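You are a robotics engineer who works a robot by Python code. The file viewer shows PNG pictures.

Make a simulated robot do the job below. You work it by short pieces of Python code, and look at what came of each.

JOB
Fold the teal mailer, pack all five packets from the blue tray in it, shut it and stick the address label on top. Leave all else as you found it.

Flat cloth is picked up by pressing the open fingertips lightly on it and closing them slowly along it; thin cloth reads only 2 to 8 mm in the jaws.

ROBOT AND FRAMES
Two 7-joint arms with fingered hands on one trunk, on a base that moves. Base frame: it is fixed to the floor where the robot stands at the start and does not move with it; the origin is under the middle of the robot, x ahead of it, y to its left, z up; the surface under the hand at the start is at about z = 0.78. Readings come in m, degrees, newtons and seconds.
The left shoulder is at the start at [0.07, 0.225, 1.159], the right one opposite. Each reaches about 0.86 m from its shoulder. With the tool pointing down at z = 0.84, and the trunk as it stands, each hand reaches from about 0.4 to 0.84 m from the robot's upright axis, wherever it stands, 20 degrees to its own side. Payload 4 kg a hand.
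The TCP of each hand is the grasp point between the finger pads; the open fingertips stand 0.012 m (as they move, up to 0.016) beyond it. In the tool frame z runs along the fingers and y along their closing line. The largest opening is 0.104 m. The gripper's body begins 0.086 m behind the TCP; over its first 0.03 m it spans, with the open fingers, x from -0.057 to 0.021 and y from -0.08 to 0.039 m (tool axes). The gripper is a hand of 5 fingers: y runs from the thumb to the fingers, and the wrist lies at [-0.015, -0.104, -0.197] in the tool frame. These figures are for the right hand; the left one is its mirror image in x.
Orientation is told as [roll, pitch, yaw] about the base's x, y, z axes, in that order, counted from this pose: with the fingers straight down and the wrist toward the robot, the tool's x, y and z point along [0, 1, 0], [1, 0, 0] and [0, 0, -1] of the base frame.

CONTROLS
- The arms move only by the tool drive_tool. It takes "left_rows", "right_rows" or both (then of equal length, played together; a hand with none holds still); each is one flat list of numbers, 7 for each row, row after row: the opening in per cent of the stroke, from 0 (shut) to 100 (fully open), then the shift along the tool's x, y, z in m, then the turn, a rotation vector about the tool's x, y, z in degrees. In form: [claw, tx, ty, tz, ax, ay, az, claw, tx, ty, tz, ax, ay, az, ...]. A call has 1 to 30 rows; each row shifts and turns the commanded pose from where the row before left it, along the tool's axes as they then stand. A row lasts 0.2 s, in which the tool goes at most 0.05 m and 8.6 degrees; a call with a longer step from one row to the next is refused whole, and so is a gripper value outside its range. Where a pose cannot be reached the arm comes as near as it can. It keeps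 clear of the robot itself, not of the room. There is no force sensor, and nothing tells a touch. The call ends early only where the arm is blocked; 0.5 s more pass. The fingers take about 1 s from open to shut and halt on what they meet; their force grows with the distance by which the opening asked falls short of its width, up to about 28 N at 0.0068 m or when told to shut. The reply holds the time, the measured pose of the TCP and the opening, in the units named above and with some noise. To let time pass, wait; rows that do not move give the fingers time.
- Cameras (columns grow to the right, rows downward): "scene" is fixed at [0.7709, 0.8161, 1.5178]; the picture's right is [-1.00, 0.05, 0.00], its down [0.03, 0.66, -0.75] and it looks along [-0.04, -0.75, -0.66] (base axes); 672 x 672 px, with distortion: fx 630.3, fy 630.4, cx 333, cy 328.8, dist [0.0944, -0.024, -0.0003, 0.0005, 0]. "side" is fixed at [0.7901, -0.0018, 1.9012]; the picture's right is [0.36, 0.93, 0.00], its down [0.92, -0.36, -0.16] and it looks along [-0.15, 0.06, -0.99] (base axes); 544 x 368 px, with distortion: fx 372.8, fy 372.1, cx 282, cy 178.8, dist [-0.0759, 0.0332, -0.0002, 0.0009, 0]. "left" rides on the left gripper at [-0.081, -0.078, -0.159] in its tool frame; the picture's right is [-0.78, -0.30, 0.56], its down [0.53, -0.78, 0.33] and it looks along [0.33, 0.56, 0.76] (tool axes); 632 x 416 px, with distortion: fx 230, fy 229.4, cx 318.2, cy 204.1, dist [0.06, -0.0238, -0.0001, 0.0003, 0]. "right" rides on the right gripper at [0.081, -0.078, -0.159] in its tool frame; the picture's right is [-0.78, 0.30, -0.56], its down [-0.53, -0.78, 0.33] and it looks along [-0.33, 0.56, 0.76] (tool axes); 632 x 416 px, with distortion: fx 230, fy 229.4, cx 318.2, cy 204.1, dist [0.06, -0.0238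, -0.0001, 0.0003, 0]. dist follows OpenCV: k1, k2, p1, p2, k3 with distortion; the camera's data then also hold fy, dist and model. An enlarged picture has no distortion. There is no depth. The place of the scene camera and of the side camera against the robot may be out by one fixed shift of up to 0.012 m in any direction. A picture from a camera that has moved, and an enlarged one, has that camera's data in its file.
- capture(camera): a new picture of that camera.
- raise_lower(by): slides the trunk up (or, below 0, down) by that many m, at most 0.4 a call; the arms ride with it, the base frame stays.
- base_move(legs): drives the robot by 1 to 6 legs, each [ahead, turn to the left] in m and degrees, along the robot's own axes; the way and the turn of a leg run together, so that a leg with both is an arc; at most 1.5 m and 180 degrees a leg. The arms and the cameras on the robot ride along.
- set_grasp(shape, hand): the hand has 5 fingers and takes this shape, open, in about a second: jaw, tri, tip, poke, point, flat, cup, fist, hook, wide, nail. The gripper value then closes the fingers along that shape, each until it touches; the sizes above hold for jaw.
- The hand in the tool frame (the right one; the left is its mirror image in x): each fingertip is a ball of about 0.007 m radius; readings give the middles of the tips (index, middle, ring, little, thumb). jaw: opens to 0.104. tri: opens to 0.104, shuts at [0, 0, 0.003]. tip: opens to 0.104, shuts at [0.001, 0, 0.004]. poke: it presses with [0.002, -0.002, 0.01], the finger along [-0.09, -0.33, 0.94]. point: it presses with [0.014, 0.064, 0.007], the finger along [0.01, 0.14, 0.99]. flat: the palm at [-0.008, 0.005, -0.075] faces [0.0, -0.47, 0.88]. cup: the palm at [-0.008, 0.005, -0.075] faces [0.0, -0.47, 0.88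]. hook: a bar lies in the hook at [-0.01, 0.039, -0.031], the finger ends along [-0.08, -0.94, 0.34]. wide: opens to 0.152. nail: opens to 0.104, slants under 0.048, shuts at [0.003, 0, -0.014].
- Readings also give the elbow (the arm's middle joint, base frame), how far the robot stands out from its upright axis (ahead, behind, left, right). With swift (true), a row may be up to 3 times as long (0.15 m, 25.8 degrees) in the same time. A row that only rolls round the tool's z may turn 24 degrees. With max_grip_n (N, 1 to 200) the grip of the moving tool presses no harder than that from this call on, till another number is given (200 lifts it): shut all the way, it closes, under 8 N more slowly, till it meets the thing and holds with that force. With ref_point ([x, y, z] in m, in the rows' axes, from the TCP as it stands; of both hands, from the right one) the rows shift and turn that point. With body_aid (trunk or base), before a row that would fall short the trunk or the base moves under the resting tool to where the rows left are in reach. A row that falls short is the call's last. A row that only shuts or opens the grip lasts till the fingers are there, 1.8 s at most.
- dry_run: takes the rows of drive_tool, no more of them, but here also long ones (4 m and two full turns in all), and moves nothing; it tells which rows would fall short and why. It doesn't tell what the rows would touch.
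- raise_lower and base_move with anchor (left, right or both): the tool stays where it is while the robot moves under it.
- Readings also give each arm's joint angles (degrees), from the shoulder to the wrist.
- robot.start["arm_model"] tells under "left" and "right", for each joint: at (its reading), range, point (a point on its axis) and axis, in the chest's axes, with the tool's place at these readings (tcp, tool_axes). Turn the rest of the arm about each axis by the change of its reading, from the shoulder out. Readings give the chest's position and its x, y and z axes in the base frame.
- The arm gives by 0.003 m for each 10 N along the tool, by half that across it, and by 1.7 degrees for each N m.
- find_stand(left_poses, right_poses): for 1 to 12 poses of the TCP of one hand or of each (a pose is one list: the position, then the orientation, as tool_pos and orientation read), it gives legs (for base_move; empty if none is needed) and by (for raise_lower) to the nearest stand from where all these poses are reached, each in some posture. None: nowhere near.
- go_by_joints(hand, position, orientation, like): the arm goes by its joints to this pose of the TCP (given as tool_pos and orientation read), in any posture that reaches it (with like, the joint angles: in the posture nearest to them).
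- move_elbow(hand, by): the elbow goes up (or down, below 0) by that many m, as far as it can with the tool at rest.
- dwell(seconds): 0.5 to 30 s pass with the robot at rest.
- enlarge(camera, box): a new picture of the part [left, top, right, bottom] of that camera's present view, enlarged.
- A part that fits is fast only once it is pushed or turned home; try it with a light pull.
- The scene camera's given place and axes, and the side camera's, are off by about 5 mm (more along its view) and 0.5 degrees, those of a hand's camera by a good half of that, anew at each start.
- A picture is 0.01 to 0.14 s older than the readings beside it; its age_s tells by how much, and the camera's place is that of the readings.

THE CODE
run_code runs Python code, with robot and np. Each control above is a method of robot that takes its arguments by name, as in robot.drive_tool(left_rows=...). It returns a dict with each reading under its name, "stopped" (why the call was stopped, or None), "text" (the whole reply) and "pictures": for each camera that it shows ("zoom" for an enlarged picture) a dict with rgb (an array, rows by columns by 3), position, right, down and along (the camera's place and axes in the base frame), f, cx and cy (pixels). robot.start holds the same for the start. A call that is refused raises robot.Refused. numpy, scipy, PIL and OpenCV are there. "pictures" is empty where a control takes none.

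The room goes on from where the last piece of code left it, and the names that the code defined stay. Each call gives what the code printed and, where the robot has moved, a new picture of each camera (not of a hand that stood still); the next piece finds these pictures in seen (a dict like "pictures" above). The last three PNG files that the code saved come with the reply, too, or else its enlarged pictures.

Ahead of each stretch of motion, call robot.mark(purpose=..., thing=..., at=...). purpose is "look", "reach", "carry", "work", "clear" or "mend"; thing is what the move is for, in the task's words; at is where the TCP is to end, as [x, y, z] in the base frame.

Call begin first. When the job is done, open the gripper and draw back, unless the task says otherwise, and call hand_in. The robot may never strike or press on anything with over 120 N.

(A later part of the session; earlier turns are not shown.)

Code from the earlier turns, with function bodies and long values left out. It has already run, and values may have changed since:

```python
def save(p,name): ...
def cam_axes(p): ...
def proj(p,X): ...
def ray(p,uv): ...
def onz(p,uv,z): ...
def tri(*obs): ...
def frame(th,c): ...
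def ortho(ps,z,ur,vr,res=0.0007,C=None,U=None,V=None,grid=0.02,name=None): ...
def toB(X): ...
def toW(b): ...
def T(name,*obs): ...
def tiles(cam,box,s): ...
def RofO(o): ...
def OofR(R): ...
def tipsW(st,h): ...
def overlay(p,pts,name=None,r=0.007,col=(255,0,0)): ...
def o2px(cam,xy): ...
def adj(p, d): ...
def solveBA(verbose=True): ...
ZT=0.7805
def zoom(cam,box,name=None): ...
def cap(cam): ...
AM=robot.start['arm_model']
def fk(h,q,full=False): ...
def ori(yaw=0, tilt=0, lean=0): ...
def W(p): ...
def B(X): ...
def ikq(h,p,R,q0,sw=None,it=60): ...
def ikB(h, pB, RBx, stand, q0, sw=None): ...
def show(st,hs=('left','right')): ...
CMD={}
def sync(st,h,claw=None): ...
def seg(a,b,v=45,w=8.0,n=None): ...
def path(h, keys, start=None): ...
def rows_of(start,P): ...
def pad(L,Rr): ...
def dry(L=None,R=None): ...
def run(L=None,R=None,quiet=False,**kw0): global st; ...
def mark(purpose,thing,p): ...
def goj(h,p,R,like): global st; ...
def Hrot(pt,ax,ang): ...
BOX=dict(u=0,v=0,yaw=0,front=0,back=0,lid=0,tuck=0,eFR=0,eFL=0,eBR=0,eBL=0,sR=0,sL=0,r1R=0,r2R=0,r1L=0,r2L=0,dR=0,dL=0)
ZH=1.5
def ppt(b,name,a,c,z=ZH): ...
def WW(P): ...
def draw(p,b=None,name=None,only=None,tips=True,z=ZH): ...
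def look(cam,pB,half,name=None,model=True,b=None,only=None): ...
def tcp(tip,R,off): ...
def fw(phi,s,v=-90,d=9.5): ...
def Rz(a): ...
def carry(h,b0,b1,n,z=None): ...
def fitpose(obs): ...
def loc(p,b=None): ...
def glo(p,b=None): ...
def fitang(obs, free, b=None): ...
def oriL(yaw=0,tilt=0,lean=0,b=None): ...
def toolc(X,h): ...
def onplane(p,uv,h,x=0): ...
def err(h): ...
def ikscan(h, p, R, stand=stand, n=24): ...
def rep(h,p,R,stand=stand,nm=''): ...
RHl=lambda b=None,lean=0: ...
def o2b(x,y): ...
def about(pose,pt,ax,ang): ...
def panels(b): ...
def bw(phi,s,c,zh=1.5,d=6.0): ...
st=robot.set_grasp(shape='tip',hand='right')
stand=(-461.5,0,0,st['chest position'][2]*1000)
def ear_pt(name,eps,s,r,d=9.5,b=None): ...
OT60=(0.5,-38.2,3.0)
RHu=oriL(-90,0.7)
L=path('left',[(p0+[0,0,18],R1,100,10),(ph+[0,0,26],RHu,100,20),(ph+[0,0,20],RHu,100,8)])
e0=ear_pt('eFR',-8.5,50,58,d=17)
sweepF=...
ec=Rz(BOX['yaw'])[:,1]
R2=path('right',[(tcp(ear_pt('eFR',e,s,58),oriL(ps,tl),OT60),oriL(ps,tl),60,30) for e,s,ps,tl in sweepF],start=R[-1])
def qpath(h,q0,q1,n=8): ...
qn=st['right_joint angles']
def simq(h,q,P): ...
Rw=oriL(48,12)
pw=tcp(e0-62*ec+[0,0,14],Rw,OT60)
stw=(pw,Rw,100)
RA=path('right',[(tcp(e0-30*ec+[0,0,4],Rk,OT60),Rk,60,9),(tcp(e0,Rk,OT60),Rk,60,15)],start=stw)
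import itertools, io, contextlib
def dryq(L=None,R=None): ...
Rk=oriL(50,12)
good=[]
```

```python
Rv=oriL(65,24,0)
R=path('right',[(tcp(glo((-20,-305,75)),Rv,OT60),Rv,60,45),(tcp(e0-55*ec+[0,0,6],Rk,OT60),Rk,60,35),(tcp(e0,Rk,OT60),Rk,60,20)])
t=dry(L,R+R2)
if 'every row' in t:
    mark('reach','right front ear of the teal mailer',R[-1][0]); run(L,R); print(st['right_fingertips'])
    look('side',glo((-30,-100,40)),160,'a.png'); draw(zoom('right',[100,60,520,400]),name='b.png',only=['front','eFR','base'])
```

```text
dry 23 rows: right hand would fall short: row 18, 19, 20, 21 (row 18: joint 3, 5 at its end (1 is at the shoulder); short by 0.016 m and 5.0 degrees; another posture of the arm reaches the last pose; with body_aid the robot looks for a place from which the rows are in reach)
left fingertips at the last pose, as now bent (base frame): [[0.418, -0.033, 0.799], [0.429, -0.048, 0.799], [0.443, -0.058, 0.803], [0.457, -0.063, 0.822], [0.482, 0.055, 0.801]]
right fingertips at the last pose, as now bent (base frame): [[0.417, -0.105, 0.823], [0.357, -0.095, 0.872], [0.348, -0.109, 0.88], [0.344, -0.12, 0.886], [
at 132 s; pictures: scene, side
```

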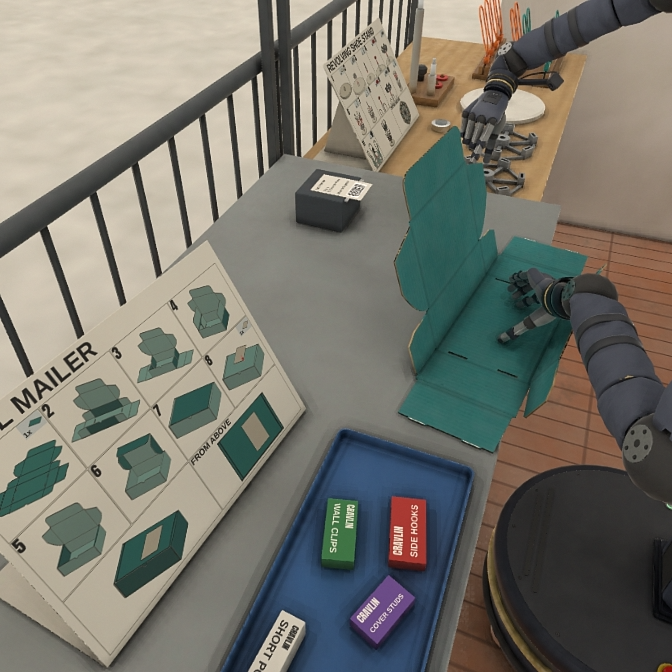

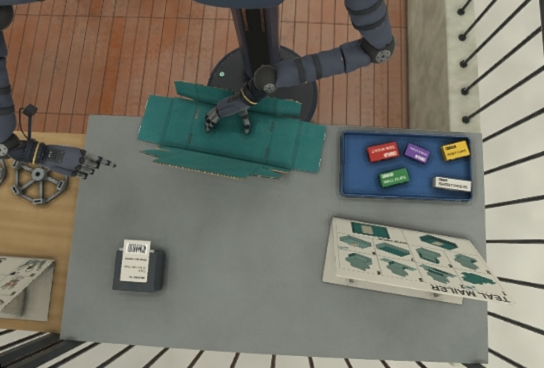

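```python
for tl in (22,18,15,26):
    Rv=oriL(50,tl,0)
    R=path('right',[(tcp(glo((20,-270,100)),Rv,OT60),Rv,60,45),(tcp(e0-55*ec+[0,0,6],Rk,OT60),Rk,60,35),(tcp(e0,Rk,OT60),Rk,60,20)])
    t=dry(L,R+R2)
    if 'every row' in t: break
if 'every row' in t:
    mark('reach','right front ear of the teal mailer',R[-1][0]); run(L,R); print(st['right_fingertips'])
    look('side',glo((-30,-100,40)),160,'a.png'); draw(zoom('right',[100,60,520,400]),name='b.png',only=['front','eFR','base'])
```

```text
dry 25 rows: every row is in reach
left fingertips at the last pose, as now bent (base frame): [[0.418, -0.033, 0.799], [0.429, -0.048, 0.799], [0.443, -0.058, 0.803], [0.457, -0.063, 0.822], [0.482, 0.055, 0.801]]
right fingertips at the last pose, as now bent (base frame): [[0.417, -0.105, 0.822], [0.357, -0.095, 0.872], [0.348, -0.109, 0.88], [0.344, -0.12, 0.886], [0.306, -0.069, 0.824]]
left tcp [-98.9  21.9  22.8] z [-0.002 -0.012 -1.   ] y [-0.125 -0.992  0.012] w 0.0992 q [39.8, 34.6, -78.1, 100.8, 71.6, -49.6, -42.7] el [-207.  398.  284.]
   tips [[-111.6, -34.8, 20.4], [-95.2, -38.9, 19.5], [-78.7, -41.0, 23.3], [-63.4, -39.8, 42.2], [-91.7, 80.9, 21.5]]
right tcp [-224.2 -174.1   49.1] z [ 0.156  0.14  -0.978] y [0.723 0.658 0.21 ] w 0.0629 q [39.5, 72.1, -118.0, 133.0, 131.8, 39.3, -87.1] el [-326. -531.  399.]
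   tips [[-196.3, -148.7, 53.6], [-227.7, -189.8, 94.8], [-221.4, -204.6, 101.6], [-215.4, -214.9, 107.8], [-252.3, -199.5, 38.4]]
   err [-0.5  1.   2.8] [-0.  0.  0.]
   err [ 3.4  0.8 -1.6] [-0.  -0.1 -0.5]
[[0.0, 0.0378, 0.0035], [-0.0094, -0.0033, -0.0474], [-0.0246, -0.007, -0.0552], [-0.0362, -0.0082, -0.0617], [0.0001, -0.0392, 0.0025]]
at 138 s; pictures: scene, right, left, side, a.png, b.png
```

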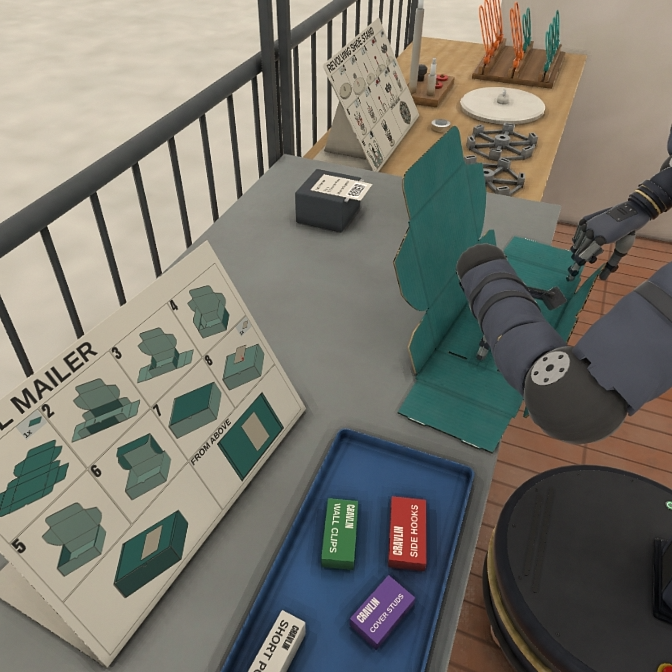

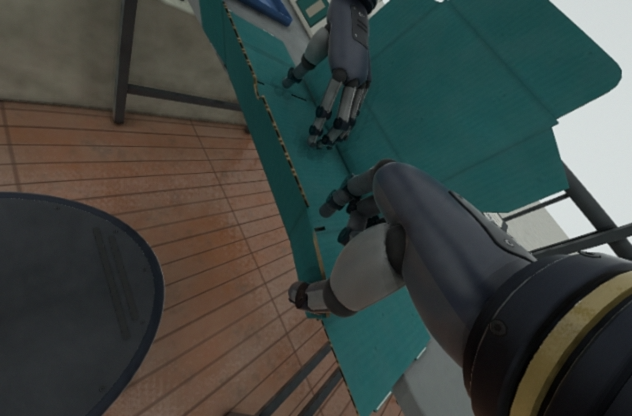

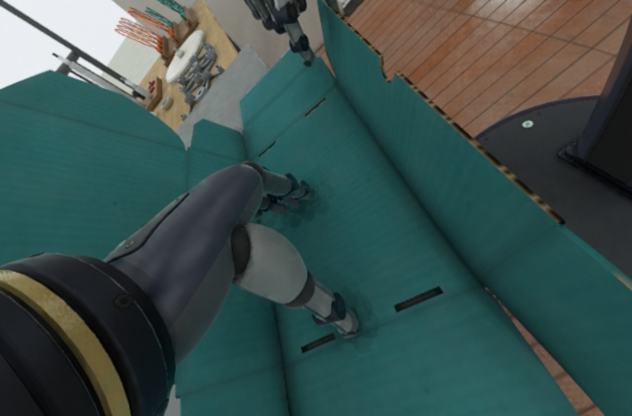

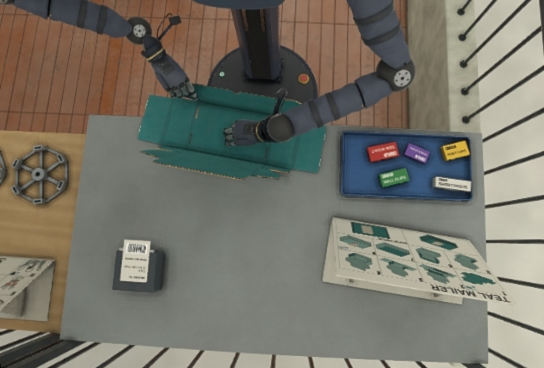

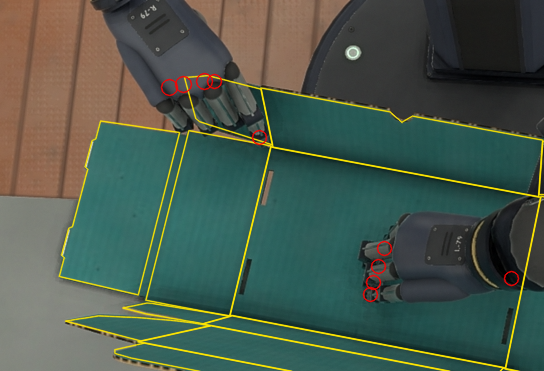

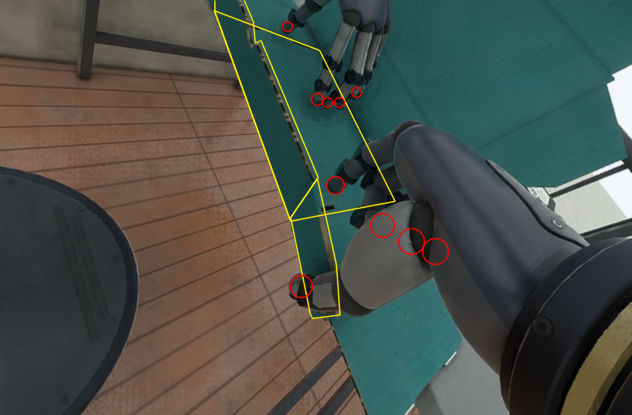

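```python
def resync(h,f=0.9):
    p,Rr,c=CMD[h]; CMD[h]=(p+f*err(h),Rr,c)
resync('left');resync('right')
R2=path('right',[(tcp(ear_pt('eFR',e,s,58),oriL(ps,tl),OT60),oriL(ps,tl),60,30) for e,s,ps,tl in sweepF])
t=dry(None,R2); print(t)
for x in simq('right',st['right_joint angles'],R2): print(np.round(x[0]),round(x[1],4))
```

```text
dry 11 rows: right hand would fall short: row 6, 7, 8, 9 (row 6: joint 3, 5 at its end (1 is at the shoulder); short by 0.014 m and 5.0 degrees; another posture of the arm reaches the last pose; with body_aid the robot looks for a place from which the rows are in reach)
right fingertips at the last pose, as now bent (base frame): [[0.396, -0.098, 0.823], [0.353, -0.094, 0.874], [0.346, -0.109, 0.882], [0.341, -0.119, 0.889], [0.323, -0.075, 0.824]]
right hand would fall short: row 6, 7, 8, 9 (row 6: joint 3, 5 at its end (1 is at the shoulder); short by 0.014 m and 5.0 degrees; another posture of the arm reaches the last pose; with body_aid the robot looks for a place from which the rows are in reach)
right fingertips at the last pose, as now bent (base frame): [[0.396, -0.098, 0.823], [0.353, -0.094, 0.874], [0.346, -0.109, 0.882], [0.341, -0.119, 0.889], [0.323, -0.075, 0.824]]
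[  41.   73. -118.  133.  133.   37.  -88.] 0.0
[  43.   74. -117.  133.  136.   37.  -88.] 0.0
[  46.   72. -116.  134.  147.   41.  -91.] 0.0
[  50.   69. -115.  135.  159.   46.  -96.] 0.0
[  61.   62. -123.  135.  164.   54.  -92.] 0.0193
[  69.   52. -130.  134.  164.   64.  -81.] 0.0534
[  65.   48. -124.  134.  164.   71.  -80.] 0.0925
[  45.   49. -103.  132.  164.   77.  -90.] 0.09
[  24.   46.  -81.  130.  164.   79. -102.] 0.0646
[  10.   41.  -67.  129.  164.   78. -112.] 0.0415
[   1.   37.  -58.  129.  164.   77. -120.] 0.0278
at 138 s; pictures: scene, side
```

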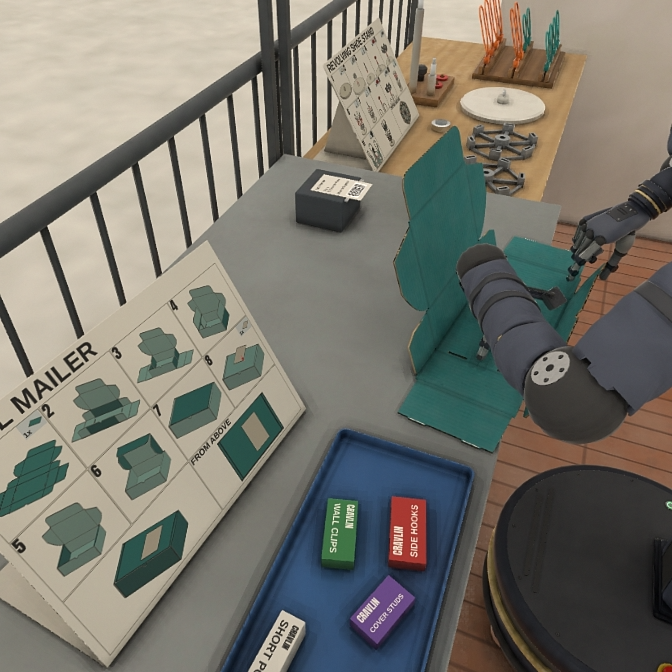

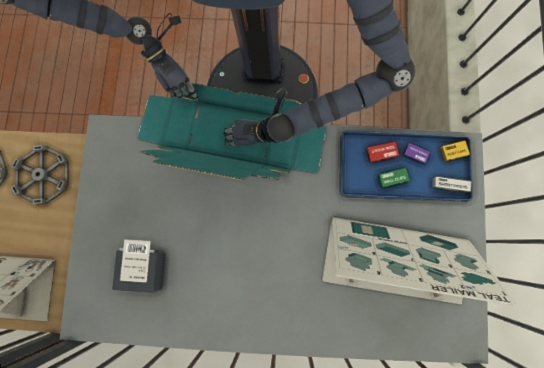

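```python
ES=[(-8,50),(10,50),(30,49),(50,48),(70,47),(90,45),(108,41),(124,36),(138,32),(148,30),(152,30)]
def sweep(psE,lnE,tlE):
    K=[]
    for i,(e,s) in enumerate(ES):
        f=min(1,max(0,(i-1)/6)); Rk=oriL(50+(psE-50)*f,12+(tlE-12)*f,lnE*f); K.append((tcp(ear_pt('eFR',e,s,58),Rk,OT60),Rk,60,30))
    return path('right',K)
for psE,lnE,tlE in [(40,15,5),(35,25,5),(30,30,5),(40,25,10),(45,20,10),(45,10,20),(35,20,20),(25,35,10)]:
    P=sweep(psE,lnE,tlE); o=simq('right',st['right_joint angles'],P); p,Rk,_=P[-1]
    print(psE,lnE,tlE,'margin',round(min(x[2] for x in o)),np.round(o[6][0]),np.round(o[-1][0]),'idx',np.round(loc(p+Rk@[0,38,3])),'pip',np.round(loc(p+Rk@[2,50,-42])),'cam',np.round(loc(p+Rk@[81,-78,-159])))
```

```text
40 15 5 margin 0 [  70.   58. -129.  128.  164.   35.  -79.] [  66.   49. -129.  126.  163.   41.  -73.] idx [  1. -32.  48.] pip [ 14. -34.  93.] cam [-123.  -85.  215.]
35 25 5 margin 0 [  61.   63. -119.  125.  164.   26.  -76.] [  54.   57. -116.  123.  162.   29.  -70.] idx [  6. -38.  48.] pip [ 22. -48.  90.] cam [-106. -104.  219.]
30 30 5 margin 0 [  52.   66. -109.  124.  164.   23.  -74.] [  44.   60. -105.  122.  159.   26.  -67.] idx [  9. -44.  47.] pip [ 27. -58.  88.] cam [-100. -114.  219.]
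40 25 10 margin 5 [  52.   66. -110.  125.  159.   21.  -78.] [  46.   59. -107.  122.  156.   25.  -73.] idx [  3. -35.  54.] pip [ 18. -46.  97.] cam [-115. -116.  214.]
45 20 10 margin 1 [  56.   64. -114.  126.  163.   23.  -86.] [  50.   58. -111.  123.  161.   26.  -82.] idx [ -2. -29.  54.] pip [ 11. -36.  98.] cam [-122. -110.  213.]
45 10 20 margin 11 [  46.   65. -110.  128.  141.   33.  -78.] [  41.   58. -109.  126.  138.   39.  -77.] idx [ -4. -32.  67.] pip [ -3. -39. 113.] cam [-163. -105.  192.]
35 20 20 margin 11 [  42.   67. -107.  127.  136.   34.  -64.] [  37.   59. -106.  124.  133.   41.  -60.] idx [  6. -45.  66.] pip [ 10. -59. 110.] cam [-150. -109.  200.]
25 35 10 margin 11 [  42.   68. -103.  124.  145.   24.  -56.] [ 33.  62. -99. 121. 138.  28. -47.] idx [ 13. -54.  52.] pip [ 27. -75.  92.] cam [-110. -127.  213.]
at 138 s; pictures: none, as the robot has not moved
```

```python
P=sweep(35,20,20)
L=path('left',[(glo((5,58,14)),RHu,100,9),(glo((5,58,5.5)),RHu,100,5)])
R=[CMD['right']]*2+P
t=dry(L,R)
if 'every row' in t:
    mark('work','right front ear of the teal mailer',R[-1][0]); run(L,R); print(st['right_fingertips'])
    b=dict(BOX,eFR=150); look('side',glo((-30,-80,40)),130,'a.png',b=b,only=['front','eFR','base']); draw(zoom('left',[200,0,560,240]),b,name='b.png',only=['front','eFR','base'])
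    Rk=R[-1][1]
    Rb=path('right',[(tcp(ear_pt('eFR',e,s,58),Rk,OT60),Rk,60,30) for e,s in [(132,34),(110,40),(88,45),(70,47)]]+[(tcp(glo((-45,-178,66)),oriL(42,18,12),OT60),oriL(42,18,12),60,25)])
    mark('clear','right front ear of the teal mailer',Rb[-1][0]); run(None,Rb)
    l1=zoom('left',[200,0,560,240],'c.png')
```

```text
dry 13 rows: every row is in reach
left fingertips at the last pose, as now bent (base frame): [[0.415, -0.039, 0.783], [0.429, -0.049, 0.782], [0.443, -0.059, 0.786], [0.457, -0.064, 0.805], [0.482, 0.057, 0.784]]
right fingertips at the last pose, as now bent (base frame): [[0.396, -0.081, 0.847], [0.34, -0.103, 0.876], [0.335, -0.121, 0.876], [0.332, -0.133, 0.878], [0.323, -0.075, 0.823]]
left tcp [-97.9  21.6  12.2] z [ 0.003 -0.032 -0.999] y [-0.127 -0.991  0.031] w 0.1037 q [38.8, 34.1, -78.1, 98.8, 72.5, -47.9, -45.4] el [-211.  396.  279.]
   tips [[-110.7, -35.3, 10.9], [-95.3, -40.3, 10.3], [-77.7, -41.4, 14.1], [-62.5, -39.8, 33.0], [-90.1, 81.0, 9.2]]
right tcp [-146.1  -97.4   57. ] z [ 0.157  0.437 -0.885] y [0.888 0.33  0.321] w 0.0615 q [36.1, 59.7, -105.0, 124.9, 133.2, 40.6, -61.1] el [-287. -499.  347.]
   tips [[-112.0, -83.4, 66.0], [-152.4, -127.1, 94.8], [-150.4, -144.4, 95.4], [-147.4, -157.4, 96.8], [-181.4, -109.1, 42.3]]
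   err [0.6 0.6 6.7] [-1.1 -0.3 -0.1]
   err [-1.3 -1.7  0.4] [-0.3 -0.1 -0.4]
[[0.0, 0.0378, 0.0035], [-0.0094, -0.0033, -0.0474], [-0.0246, -0.007, -0.0552], [-0.0362, -0.0082, -0.0617], [0.0005, -0.0399, 0.0023]]
right tcp [-148.4 -190.2   81.8] z [ 0.147  0.336 -0.93 ] y [0.821 0.484 0.304] w 0.0646 q [39.8, 78.0, -103.6, 128.3, 127.1, 23.9, -62.0] el [-338. -542.  428.]
   tips [[-116.9, -170.7, 90.0], [-152.9, -215.3, 123.0], [-148.7, -232.0, 126.0], [-144.2, -244.1, 129.3], [-179.5, -207.4, 67.5]]
   err [-1.7 -0.6  1.6] [-0.1 -0.2 -0.5]
at 143 s; pictures: scene, right, left, side, a.png, b.png, c.png
```

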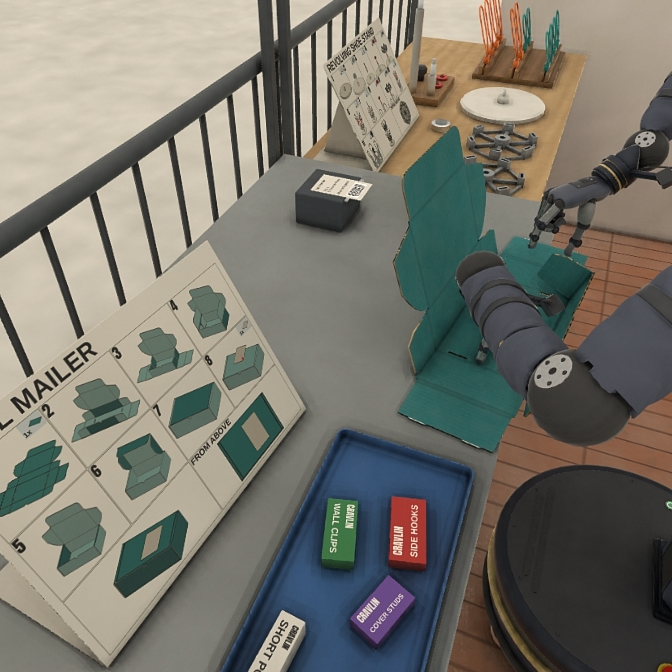

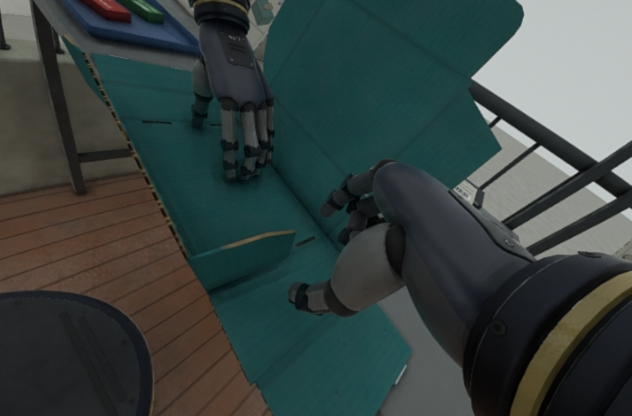

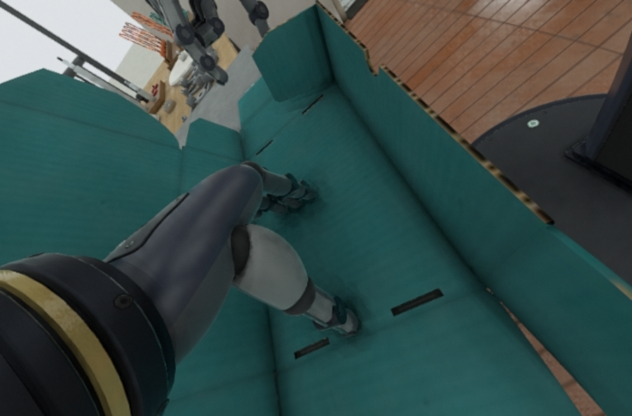

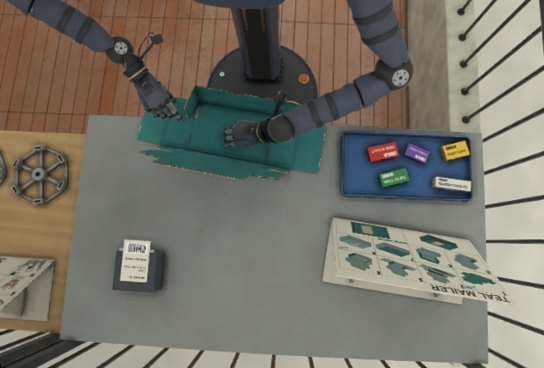

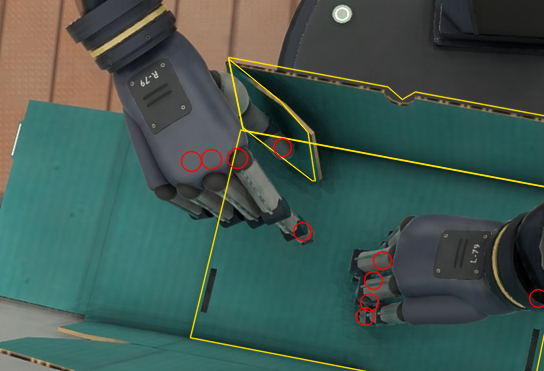

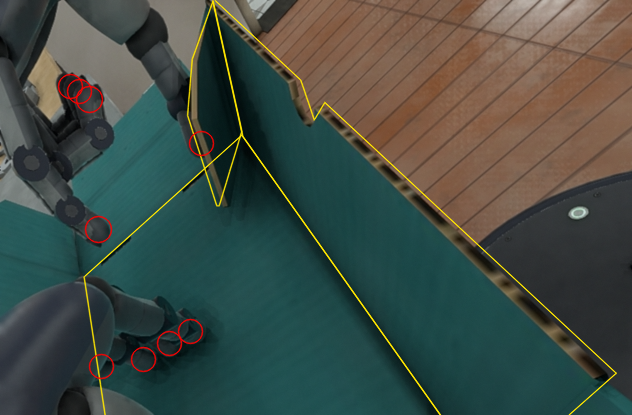

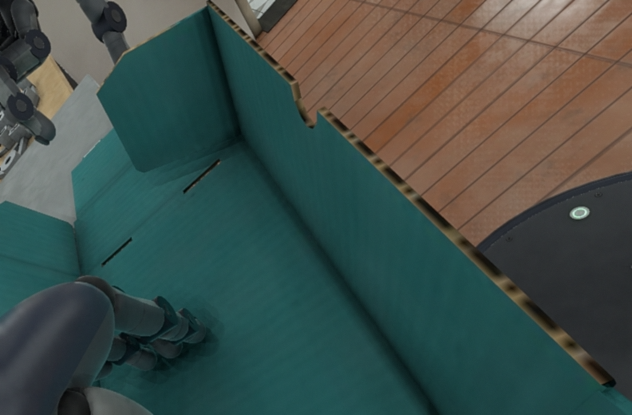

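```python
BOX['eFR']=85
BOX.update(fitang([(l1,(98,93),'eFR',-141.5,-202.5),(l1,(208,3),'front',-159.5,-125.5),(l1,(610,383),'front',-159.5,125.5),(l1,(127,51),'eFR',-154,-177)],['front','eFR']))
look('side',glo((-30,-120,40)),90,'a.png',only=['front','eFR','base']);
```

```text
{'front': np.float64(71.1), 'eFR': np.float64(82.3)} res mm [-1.4 -0.3  0.8 -0.6  0.7  1.5 -1.   0.6]
at 143 s; pictures: a.png
```

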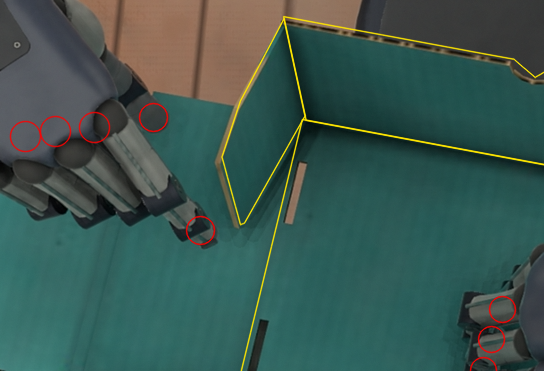

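```python
OI52=(0.0,33.8,3.5)
def backear(side,ps=62,tl=8,ln=0):
    sg=-1 if side=='R' else 1; nm='eB'+side; Rk=oriL(-sg*ps,tl,-sg*ln)
    A=[(tcp(glo((75,sg*228,66)),Rk,OI52),Rk,52,42),(tcp(glo((118,sg*222,50)),Rk,OI52),Rk,52,24),(tcp(ear_pt(nm,-2,48,58,d=15),Rk,OI52),Rk,52,20)]
    S=[(tcp(ear_pt(nm,e,s,58,d=d),Rk,OI52),Rk,52,30) for e,s,d in [(10,48,9),(30,47,9),(50,46,10),(70,45,12),(90,43,13),(108,40,13),(124,36,12),(138,32,11),(148,30,10),(154,30,10)]]
    Bk=[(tcp(ear_pt(nm,e,s,58,d=13),Rk,OI52),Rk,52,30) for e,s in [(134,34),(112,40),(90,43),(70,45)]]
    return A,S,Bk
for ps,tl,ln in [(62,8,0),(62,8,10),(62,14,10)]:
    A,S,Bk=backear('R',ps,tl,ln); P=path('right',A+S+Bk); o=simq('right',st['right_joint angles'],P); print(ps,tl,ln,'margin',round(min(x[2] for x in o)),[np.round(o[i][0]).tolist() for i in (7,14,18)])
```

```text
62 8 0 margin 0 [[58.0, 71.0, -105.0, 103.0, 122.0, -11.0, -65.0], [87.0, 59.0, -147.0, 121.0, 142.0, 19.0, -75.0], [83.0, 49.0, -143.0, 116.0, 147.0, 23.0, -73.0]]
62 8 10 margin 21 [[30.0, 68.0, -66.0, 96.0, 117.0, -30.0, -60.0], [33.0, 70.0, -78.0, 116.0, 77.0, -18.0, -18.0], [33.0, 61.0, -77.0, 111.0, 68.0, -22.0, -9.0]]
62 14 10 margin 5 [[79.0, 64.0, -135.0, 94.0, 21.0, 23.0, 50.0], [60.0, 69.0, -114.0, 114.0, 28.0, 2.0, 35.0], [54.0, 61.0, -106.0, 109.0, 29.0, -2.0, 35.0]]
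at 143 s; pictures: none, as the robot has not moved
```

```python
A,S,Bk=backear('R',62,8,10); PA=path('right',A); PS=path('right',S,start=PA[-1]); PB=path('right',Bk+[(tcp(glo((45,-178,62)),A[0][1],OI52),A[0][1],52,25)],start=PS[-1])
t=dry(None,PA+PS+PB)
if 'every row' in t:
    mark('reach','right back ear of the teal mailer',PA[-1][0]); run(None,PA); print(st['right_fingertips'][0],np.round([loc(x) for x in B(tipsW(st,'right'))]))
    look('side',glo((60,-170,40)),90,'a.png',only=['back','eBR','base'])
    if np.linalg.norm(err('right'))<4:
        mark('work','right back ear of the teal mailer',PS[-1][0]); run(None,PS)
        b=dict(BOX,eBR=152); draw(zoom('left',[100,40,400,260]),b,name='b.png',only=['back','eBR','base','eFR'])
        mark('clear','right back ear of the teal mailer',PB[-1][0]); run(None,PB)
        l1=zoom('left',[130,0,430,220],'c.png')
```

```text
dry 24 rows: every row is in reach
right fingertips at the last pose, as now bent (base frame): [[0.361, -0.212, 0.844], [0.327, -0.25, 0.886], [0.331, -0.267, 0.891], [0.336, -0.279, 0.896], [0.294, -0.248, 0.834]]
right tcp [ -42.9 -261.    41.8] z [-0.055  0.213 -0.976] y [0.595 0.792 0.139] w 0.0535 q [26.5, 66.6, -62.9, 97.0, 112.1, -29.9, -56.3] el [-317. -519.  376.]
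   tips [[-23.8, -232.7, 43.5], [-34.7, -279.1, 86.0], [-24.3, -292.4, 90.5], [-15.3, -301.3, 94.7], [-63.7, -287.8, 33.4]]
   err [-1.7 -1.7  1.7] [-0.  -0.2 -0.3]
[0.0011, 0.034, 0.0033] [[ 111. -184.   43.]
 [ 106. -232.   86.]
 [ 118. -243.   90.]
 [ 128. -251.   95.]
 [  78. -244.   33.]]
right tcp [ -83.7 -150.6   39.5] z [-0.056  0.215 -0.975] y [0.594 0.792 0.141] w 0.0543 q [28.2, 60.4, -70.8, 110.9, 68.0, -23.6, -11.1] el [-303. -500.  342.]
   tips [[-64.5, -122.3, 41.3], [-75.5, -168.8, 83.6], [-65.1, -182.1, 88.1], [-56.1, -191.1, 92.3], [-104.5, -177.4, 31.1]]
   err [-1.7 -2.5 -0.4] [ 0.1 -0.2 -0.3]
right tcp [-109.8 -246.1   62.2] z [-0.056  0.215 -0.975] y [0.594 0.792 0.141] w 0.0543 q [24.3, 76.4, -68.6, 112.5, 106.6, -19.8, -48.8] el [-346. -542.  415.]
   tips [[-90.6, -217.8, 64.0], [-101.6, -264.2, 106.3], [-91.1, -277.5, 110.8], [-82.2, -286.5, 115.0], [-130.6, -272.9, 53.8]]
   err [-1.5 -0.2  1.4] [ 0.1 -0.2 -0.3]
at 151 s; pictures: scene, right, left, side, a.png, b.png, c.png
```

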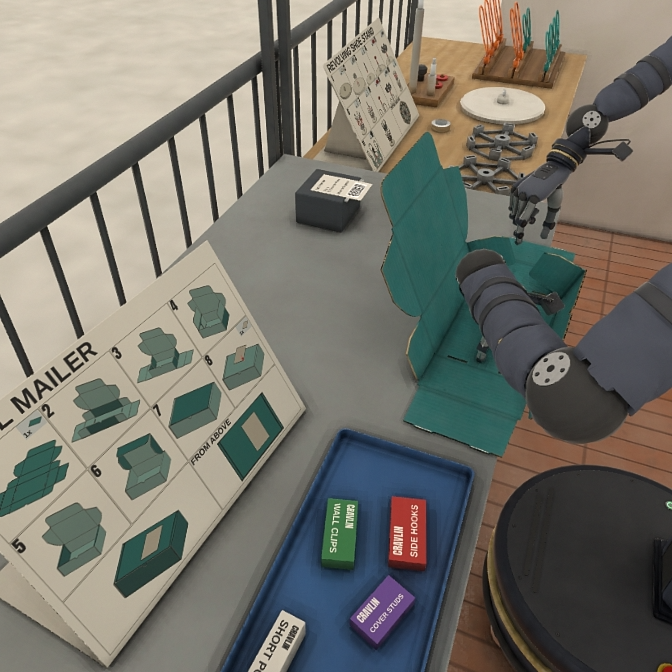

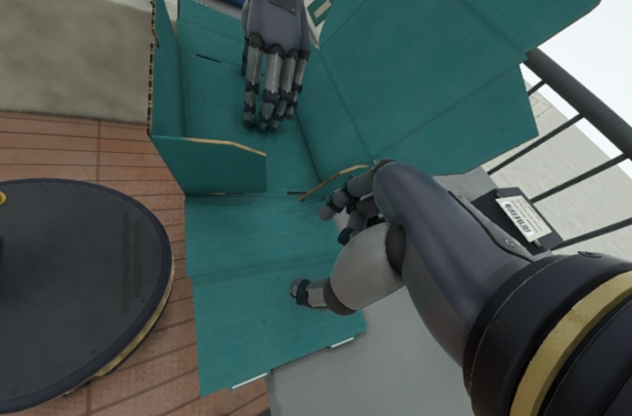

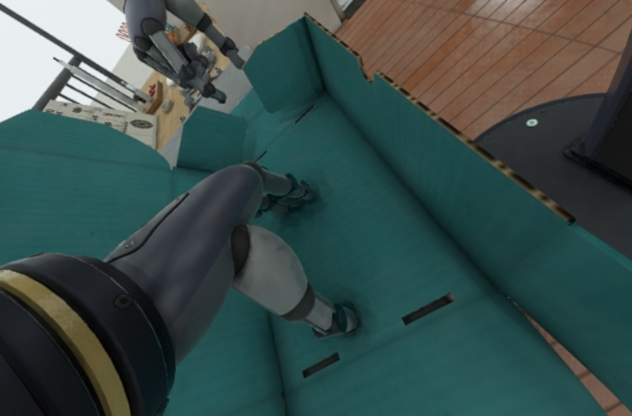

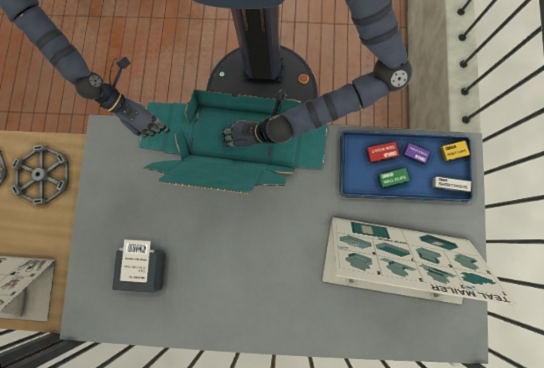

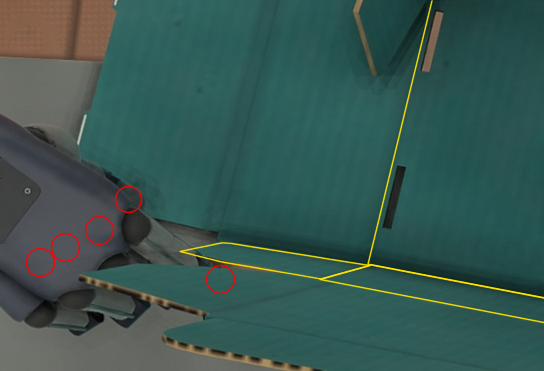

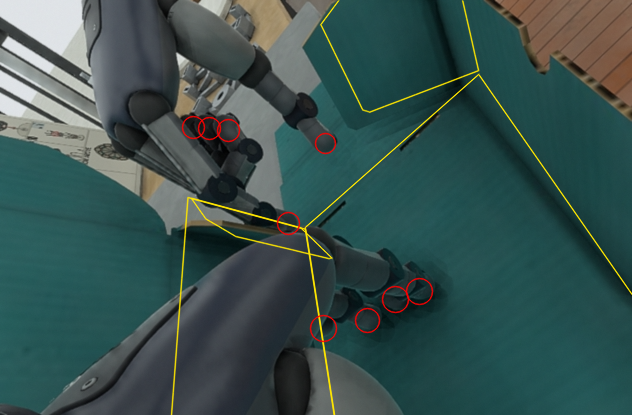

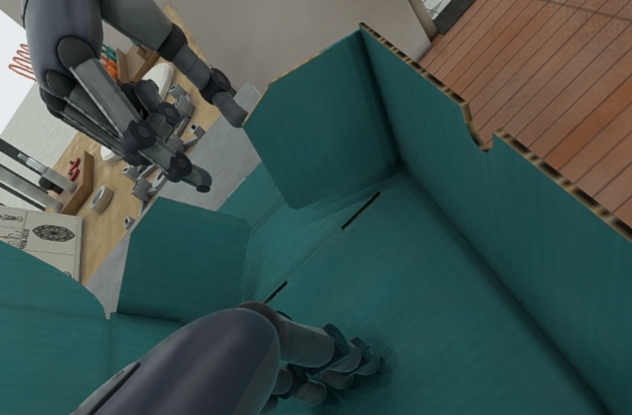

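```python
sA=look('side',glo((30,0,40)),200,'a.png',model=False); sB=look('scene',glo((60,50,100)),250,'b.png',model=False); rA=zoom('right',[130,0,560,290],'c.png')
```

```text
at 154 s; pictures: a.png, b.png, c.png
```

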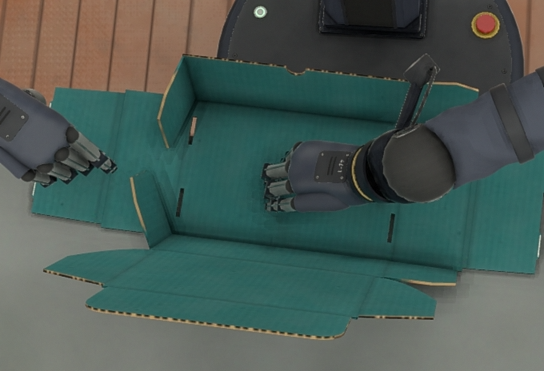

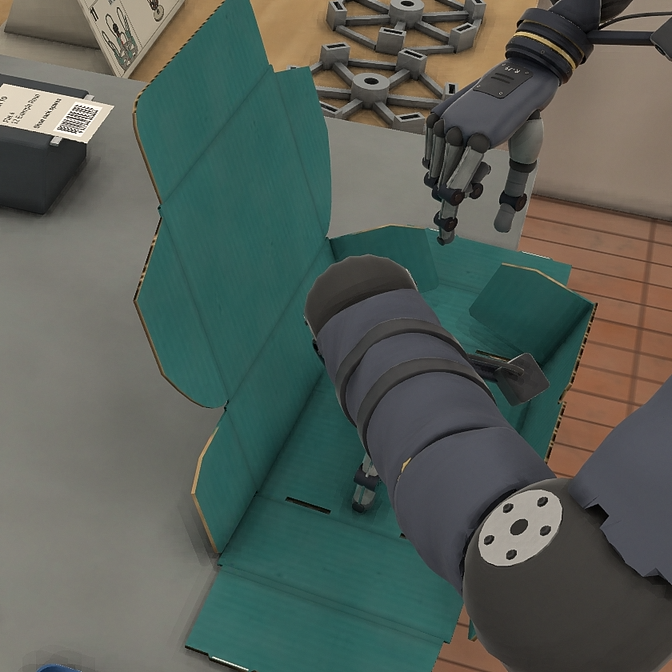

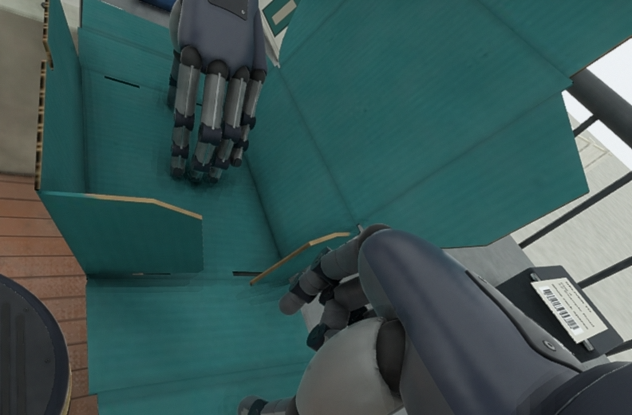

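```python
BOX.update(eBR=60,back=62)
BOX.update(fitang([(sA,(192.5,130),'base',-43.3,-121.7,3),(sA,(180,202),'base',43.3,-121.7,3),(sA,(391,228),'base',43.3,121.7,3),
(sB,(308,506),'base',43.3,121.7,3),(rA,(122,81),'base',-43.3,121.7,3),
(sB,(226,409),'back',160,122),(sB,(328,238),'back',160,-122),(sB,(161,210),'lid',319,118),(sA,(158,119),'eFR',-141.5,-202.5),(sA,(183,55),'front',-159.5,-125.5),(sA,(43,271),'dR',288,-186.5),(sA,(436,318),'dL',288,186.5),(sA,(132,178),'eBR',141.5,-202.5),(rA,(310,243),'eBR',141.5,-202.5),(rA,(202,216),'eFR',-141.5,-202.5),(sA,(456,284),'eBL',141.5,202.5)],['u','v','yaw','back','lid','front','eFR','eBR','eBL']))
print([np.round(loc(t),1) for t in B(tipsW(st,'left'))])
```

```text
{'u': np.float64(-104.4), 'v': np.float64(-29.9), 'yaw': np.float64(-3.2), 'back': np.float64(65.5), 'lid': np.float64(0.3), 'front': np.float64(72.3), 'eFR': np.float64(81.0), 'eBR': np.float64(68.5), 'eBL': np.float64(-1.6)} res mm [-0.2 -0.   0.3  0.3  0.5 -0.4  0.4  0.1  1.1  0.6  1.  -1.7 -1.5  1.3 -1.   0.5  0.5 -0.2 -0.5 -1.   0.5 -1.1 -0.3 -0.2 -0.1 -1.   0.5 -0.   0.7  0.6  0.4
  0.1]
[array([ -6.6, -11.1,   9.3]), array([  9.8, -14.7,   9.5]), array([ 26.6, -15.5,  12.5]), array([ 41.7, -13.3,  31.4]), array([  7.3, 103.3,   8.9])]
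at 154 s; pictures: none, as the robot has not moved
```

```python
def side_pt(n,phi,th,r,a,d=9.5,b=None):
    b=dict(BOX if b is None else b); b['s'+n]=phi; b['r1'+n]=th/2; b['r2'+n]=th/2
    return ppt(b,'i'+n,a,(-1 if n=='R' else 1)*(214+r),ZH-d)
OT85=(0.2,-51.0,2.5)
def stageA(n,a):
    sg=-1 if n=='R' else 1; O=lambda tl,yw=88: oriL(-sg*yw,tl)
    A=[(tcp(glo((a+25,sg*300,38)),O(24,75),OT85),O(24,75),85,35),(tcp(glo((a,sg*316,-2)),O(42),OT85),O(42),85,22),(tcp(glo((a,sg*303,-14)),O(46),OT85),O(46),85,12)]
    S=[(tcp(glo((a,sg*284,-13)),O(46),OT85),O(46),85,20)]
    for phi,th,r,tl,aa in [(5,0,63,46,a),(14,0,60,46,a),(25,2,57,45,a+6),(36,5,54,44,a+14),(47,9,52,43,a+22),(58,14,50,42,a+28),(68,22,50,40,a+32),(77,31,50,38,a+32),(84,42,50,36,a+32),(88,54,50,34,a+32),(89,66,50,32,a+32)]:
        S.append((tcp(side_pt(n,phi,th,r,aa),O(tl),OT85),O(tl),85,34))
    Bk=[(tcp(side_pt(n,phi,th,r,a+32),O(tl),OT85),O(tl),85,40) for phi,th,r,tl in [(80,45,50,36),(66,32,52,38),(52,24,55,40),(38,17,58,40),(26,12,62,40)]]
    return A,S,Bk
A,S,Bk=stageA('R',-54); PA=path('right',A); PS=path('right',S,start=PA[-1]); PB=path('right',Bk,start=PS[-1])
o=simq('right',st['right_joint angles'],PA+PS+PB); print('margin',round(min(x[2] for x in o)),np.round(o[len(PA)][0]),np.round(o[len(PA+PS)-1][0]))
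for P in (PA[-1],PS[-1]): print(np.round([loc(P[0]+P[1]@np.array(x)) for x in [OT85,(0,51,3),(-9,6,-33),(-40,20,-45),(81,-78,-159)]]).tolist())
t=dry(None,PA+PS+PB)
if 'every row' in t:
    mark('reach','right side wall of the teal mailer',PA[-1][0]); run(None,PA); print(st['right_fingertips'][4],np.round([loc(x) for x in B(tipsW(st,'right'))]))
    draw(zoom('right',[130,100,470,400]),name='a.png',only=['sR','iR'])
```

```text
margin 1 [  -0.   60.  -46.   74.  159.  -76. -138.] [ 27.  61. -65. 119. 121. -27. -80.]
[[-54.0, -303.0, -14.0], [-51.0, -232.0, 59.0], [-44.0, -289.0, 52.0], [-13.0, -289.0, 70.0], [-139.0, -435.0, 79.0]]
[[-22.0, -83.0, 117.0], [-19.0, 3.0, 170.0], [-12.0, -54.0, 177.0], [19.0, -50.0, 194.0], [-107.0, -189.0, 239.0]]
dry 30 rows: every row is in reach
right fingertips at the last pose, as now bent (base frame): [[0.314, -0.198, 0.906], [0.29, -0.256, 0.921], [0.3, -0.27, 0.925], [0.307, -0.28, 0.93], [0.287, -0.244, 0.863]]
right tcp [-174.  -297.    25.3] z [ 0.071  0.715 -0.696] y [0.069 0.692 0.718] w 0.0891 q [-8.6, 54.6, -27.2, 70.7, 147.6, -82.2, -131.1] el [-405. -490.  299.]
   tips [[-169.9, -259.3, 59.5], [-168.2, -334.1, 55.9], [-153.9, -343.7, 58.7], [-142.9, -350.3, 62.3], [-177.9, -331.1, -13.6]]
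   err [-1.9 -1.   0.9] [-0.1  0.  -0.5]
[0.0005, -0.0519, 0.0024] [[ -52. -233.   59.]
 [ -47. -307.   56.]
 [ -32. -316.   59.]
 [ -20. -322.   62.]
 [ -56. -305.  -14.]]
at 158 s; pictures: scene, right, side, a.png
```

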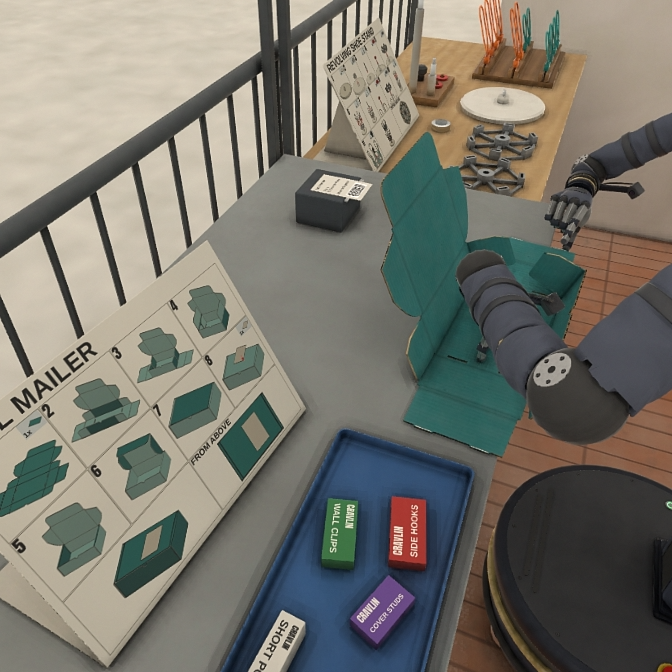

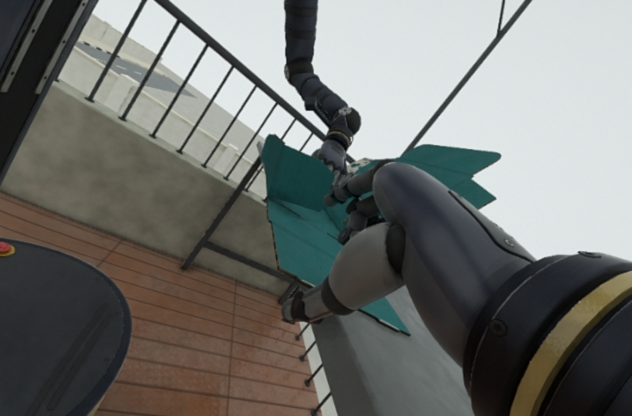

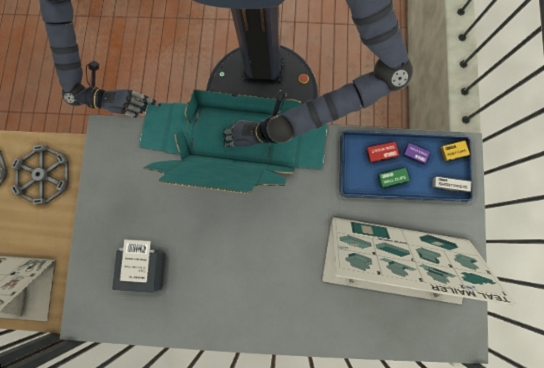

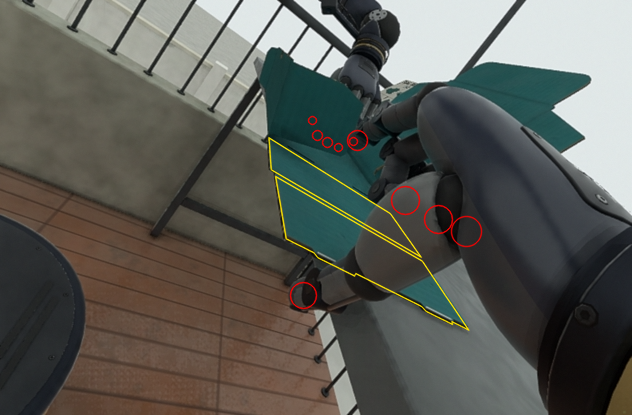

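```python
PS=path('right',S[:-2]); mark('work','right side wall of the teal mailer',PS[-1][0]); run(None,PS); print(st['right_fingertips'][4],err('left'))
b=dict(BOX,sR=84,r1R=21,r2R=21,eBR=88,eFR=88)
look('side',glo((0,-100,60)),130,'a.png',b=b,only=['sR','iR','base','eBR','eFR']); draw(zoom('left',[130,0,430,220]),b,name='b.png',only=['sR','iR','eBR','eFR']); look('scene',glo((0,-120,80)),130,'c.png',b=b,only=['sR','iR','eBR','eFR']);
```

```text
right tcp [-128.6 -102.   166.5] z [ 0.058  0.582 -0.811] y [0.078 0.807 0.585] w 0.0876 q [1.7, 57.9, -33.0, 119.5, 118.7, -42.1, -80.9] el [-370. -500.  317.]
   tips [[-124.2, -59.0, 193.5], [-122.3, -133.2, 203.0], [-107.9, -142.2, 207.2], [-96.8, -148.1, 211.8], [-133.0, -142.5, 134.2]]
   err [ 0.2 -1.2  1.2] [-0.2 -0.1 -0.3]
[0.0005, -0.0519, 0.0024] [ 0.5305 -2.2985  7.1   ]
at 161 s; pictures: scene, right, side, a.png, b.png, c.png
```

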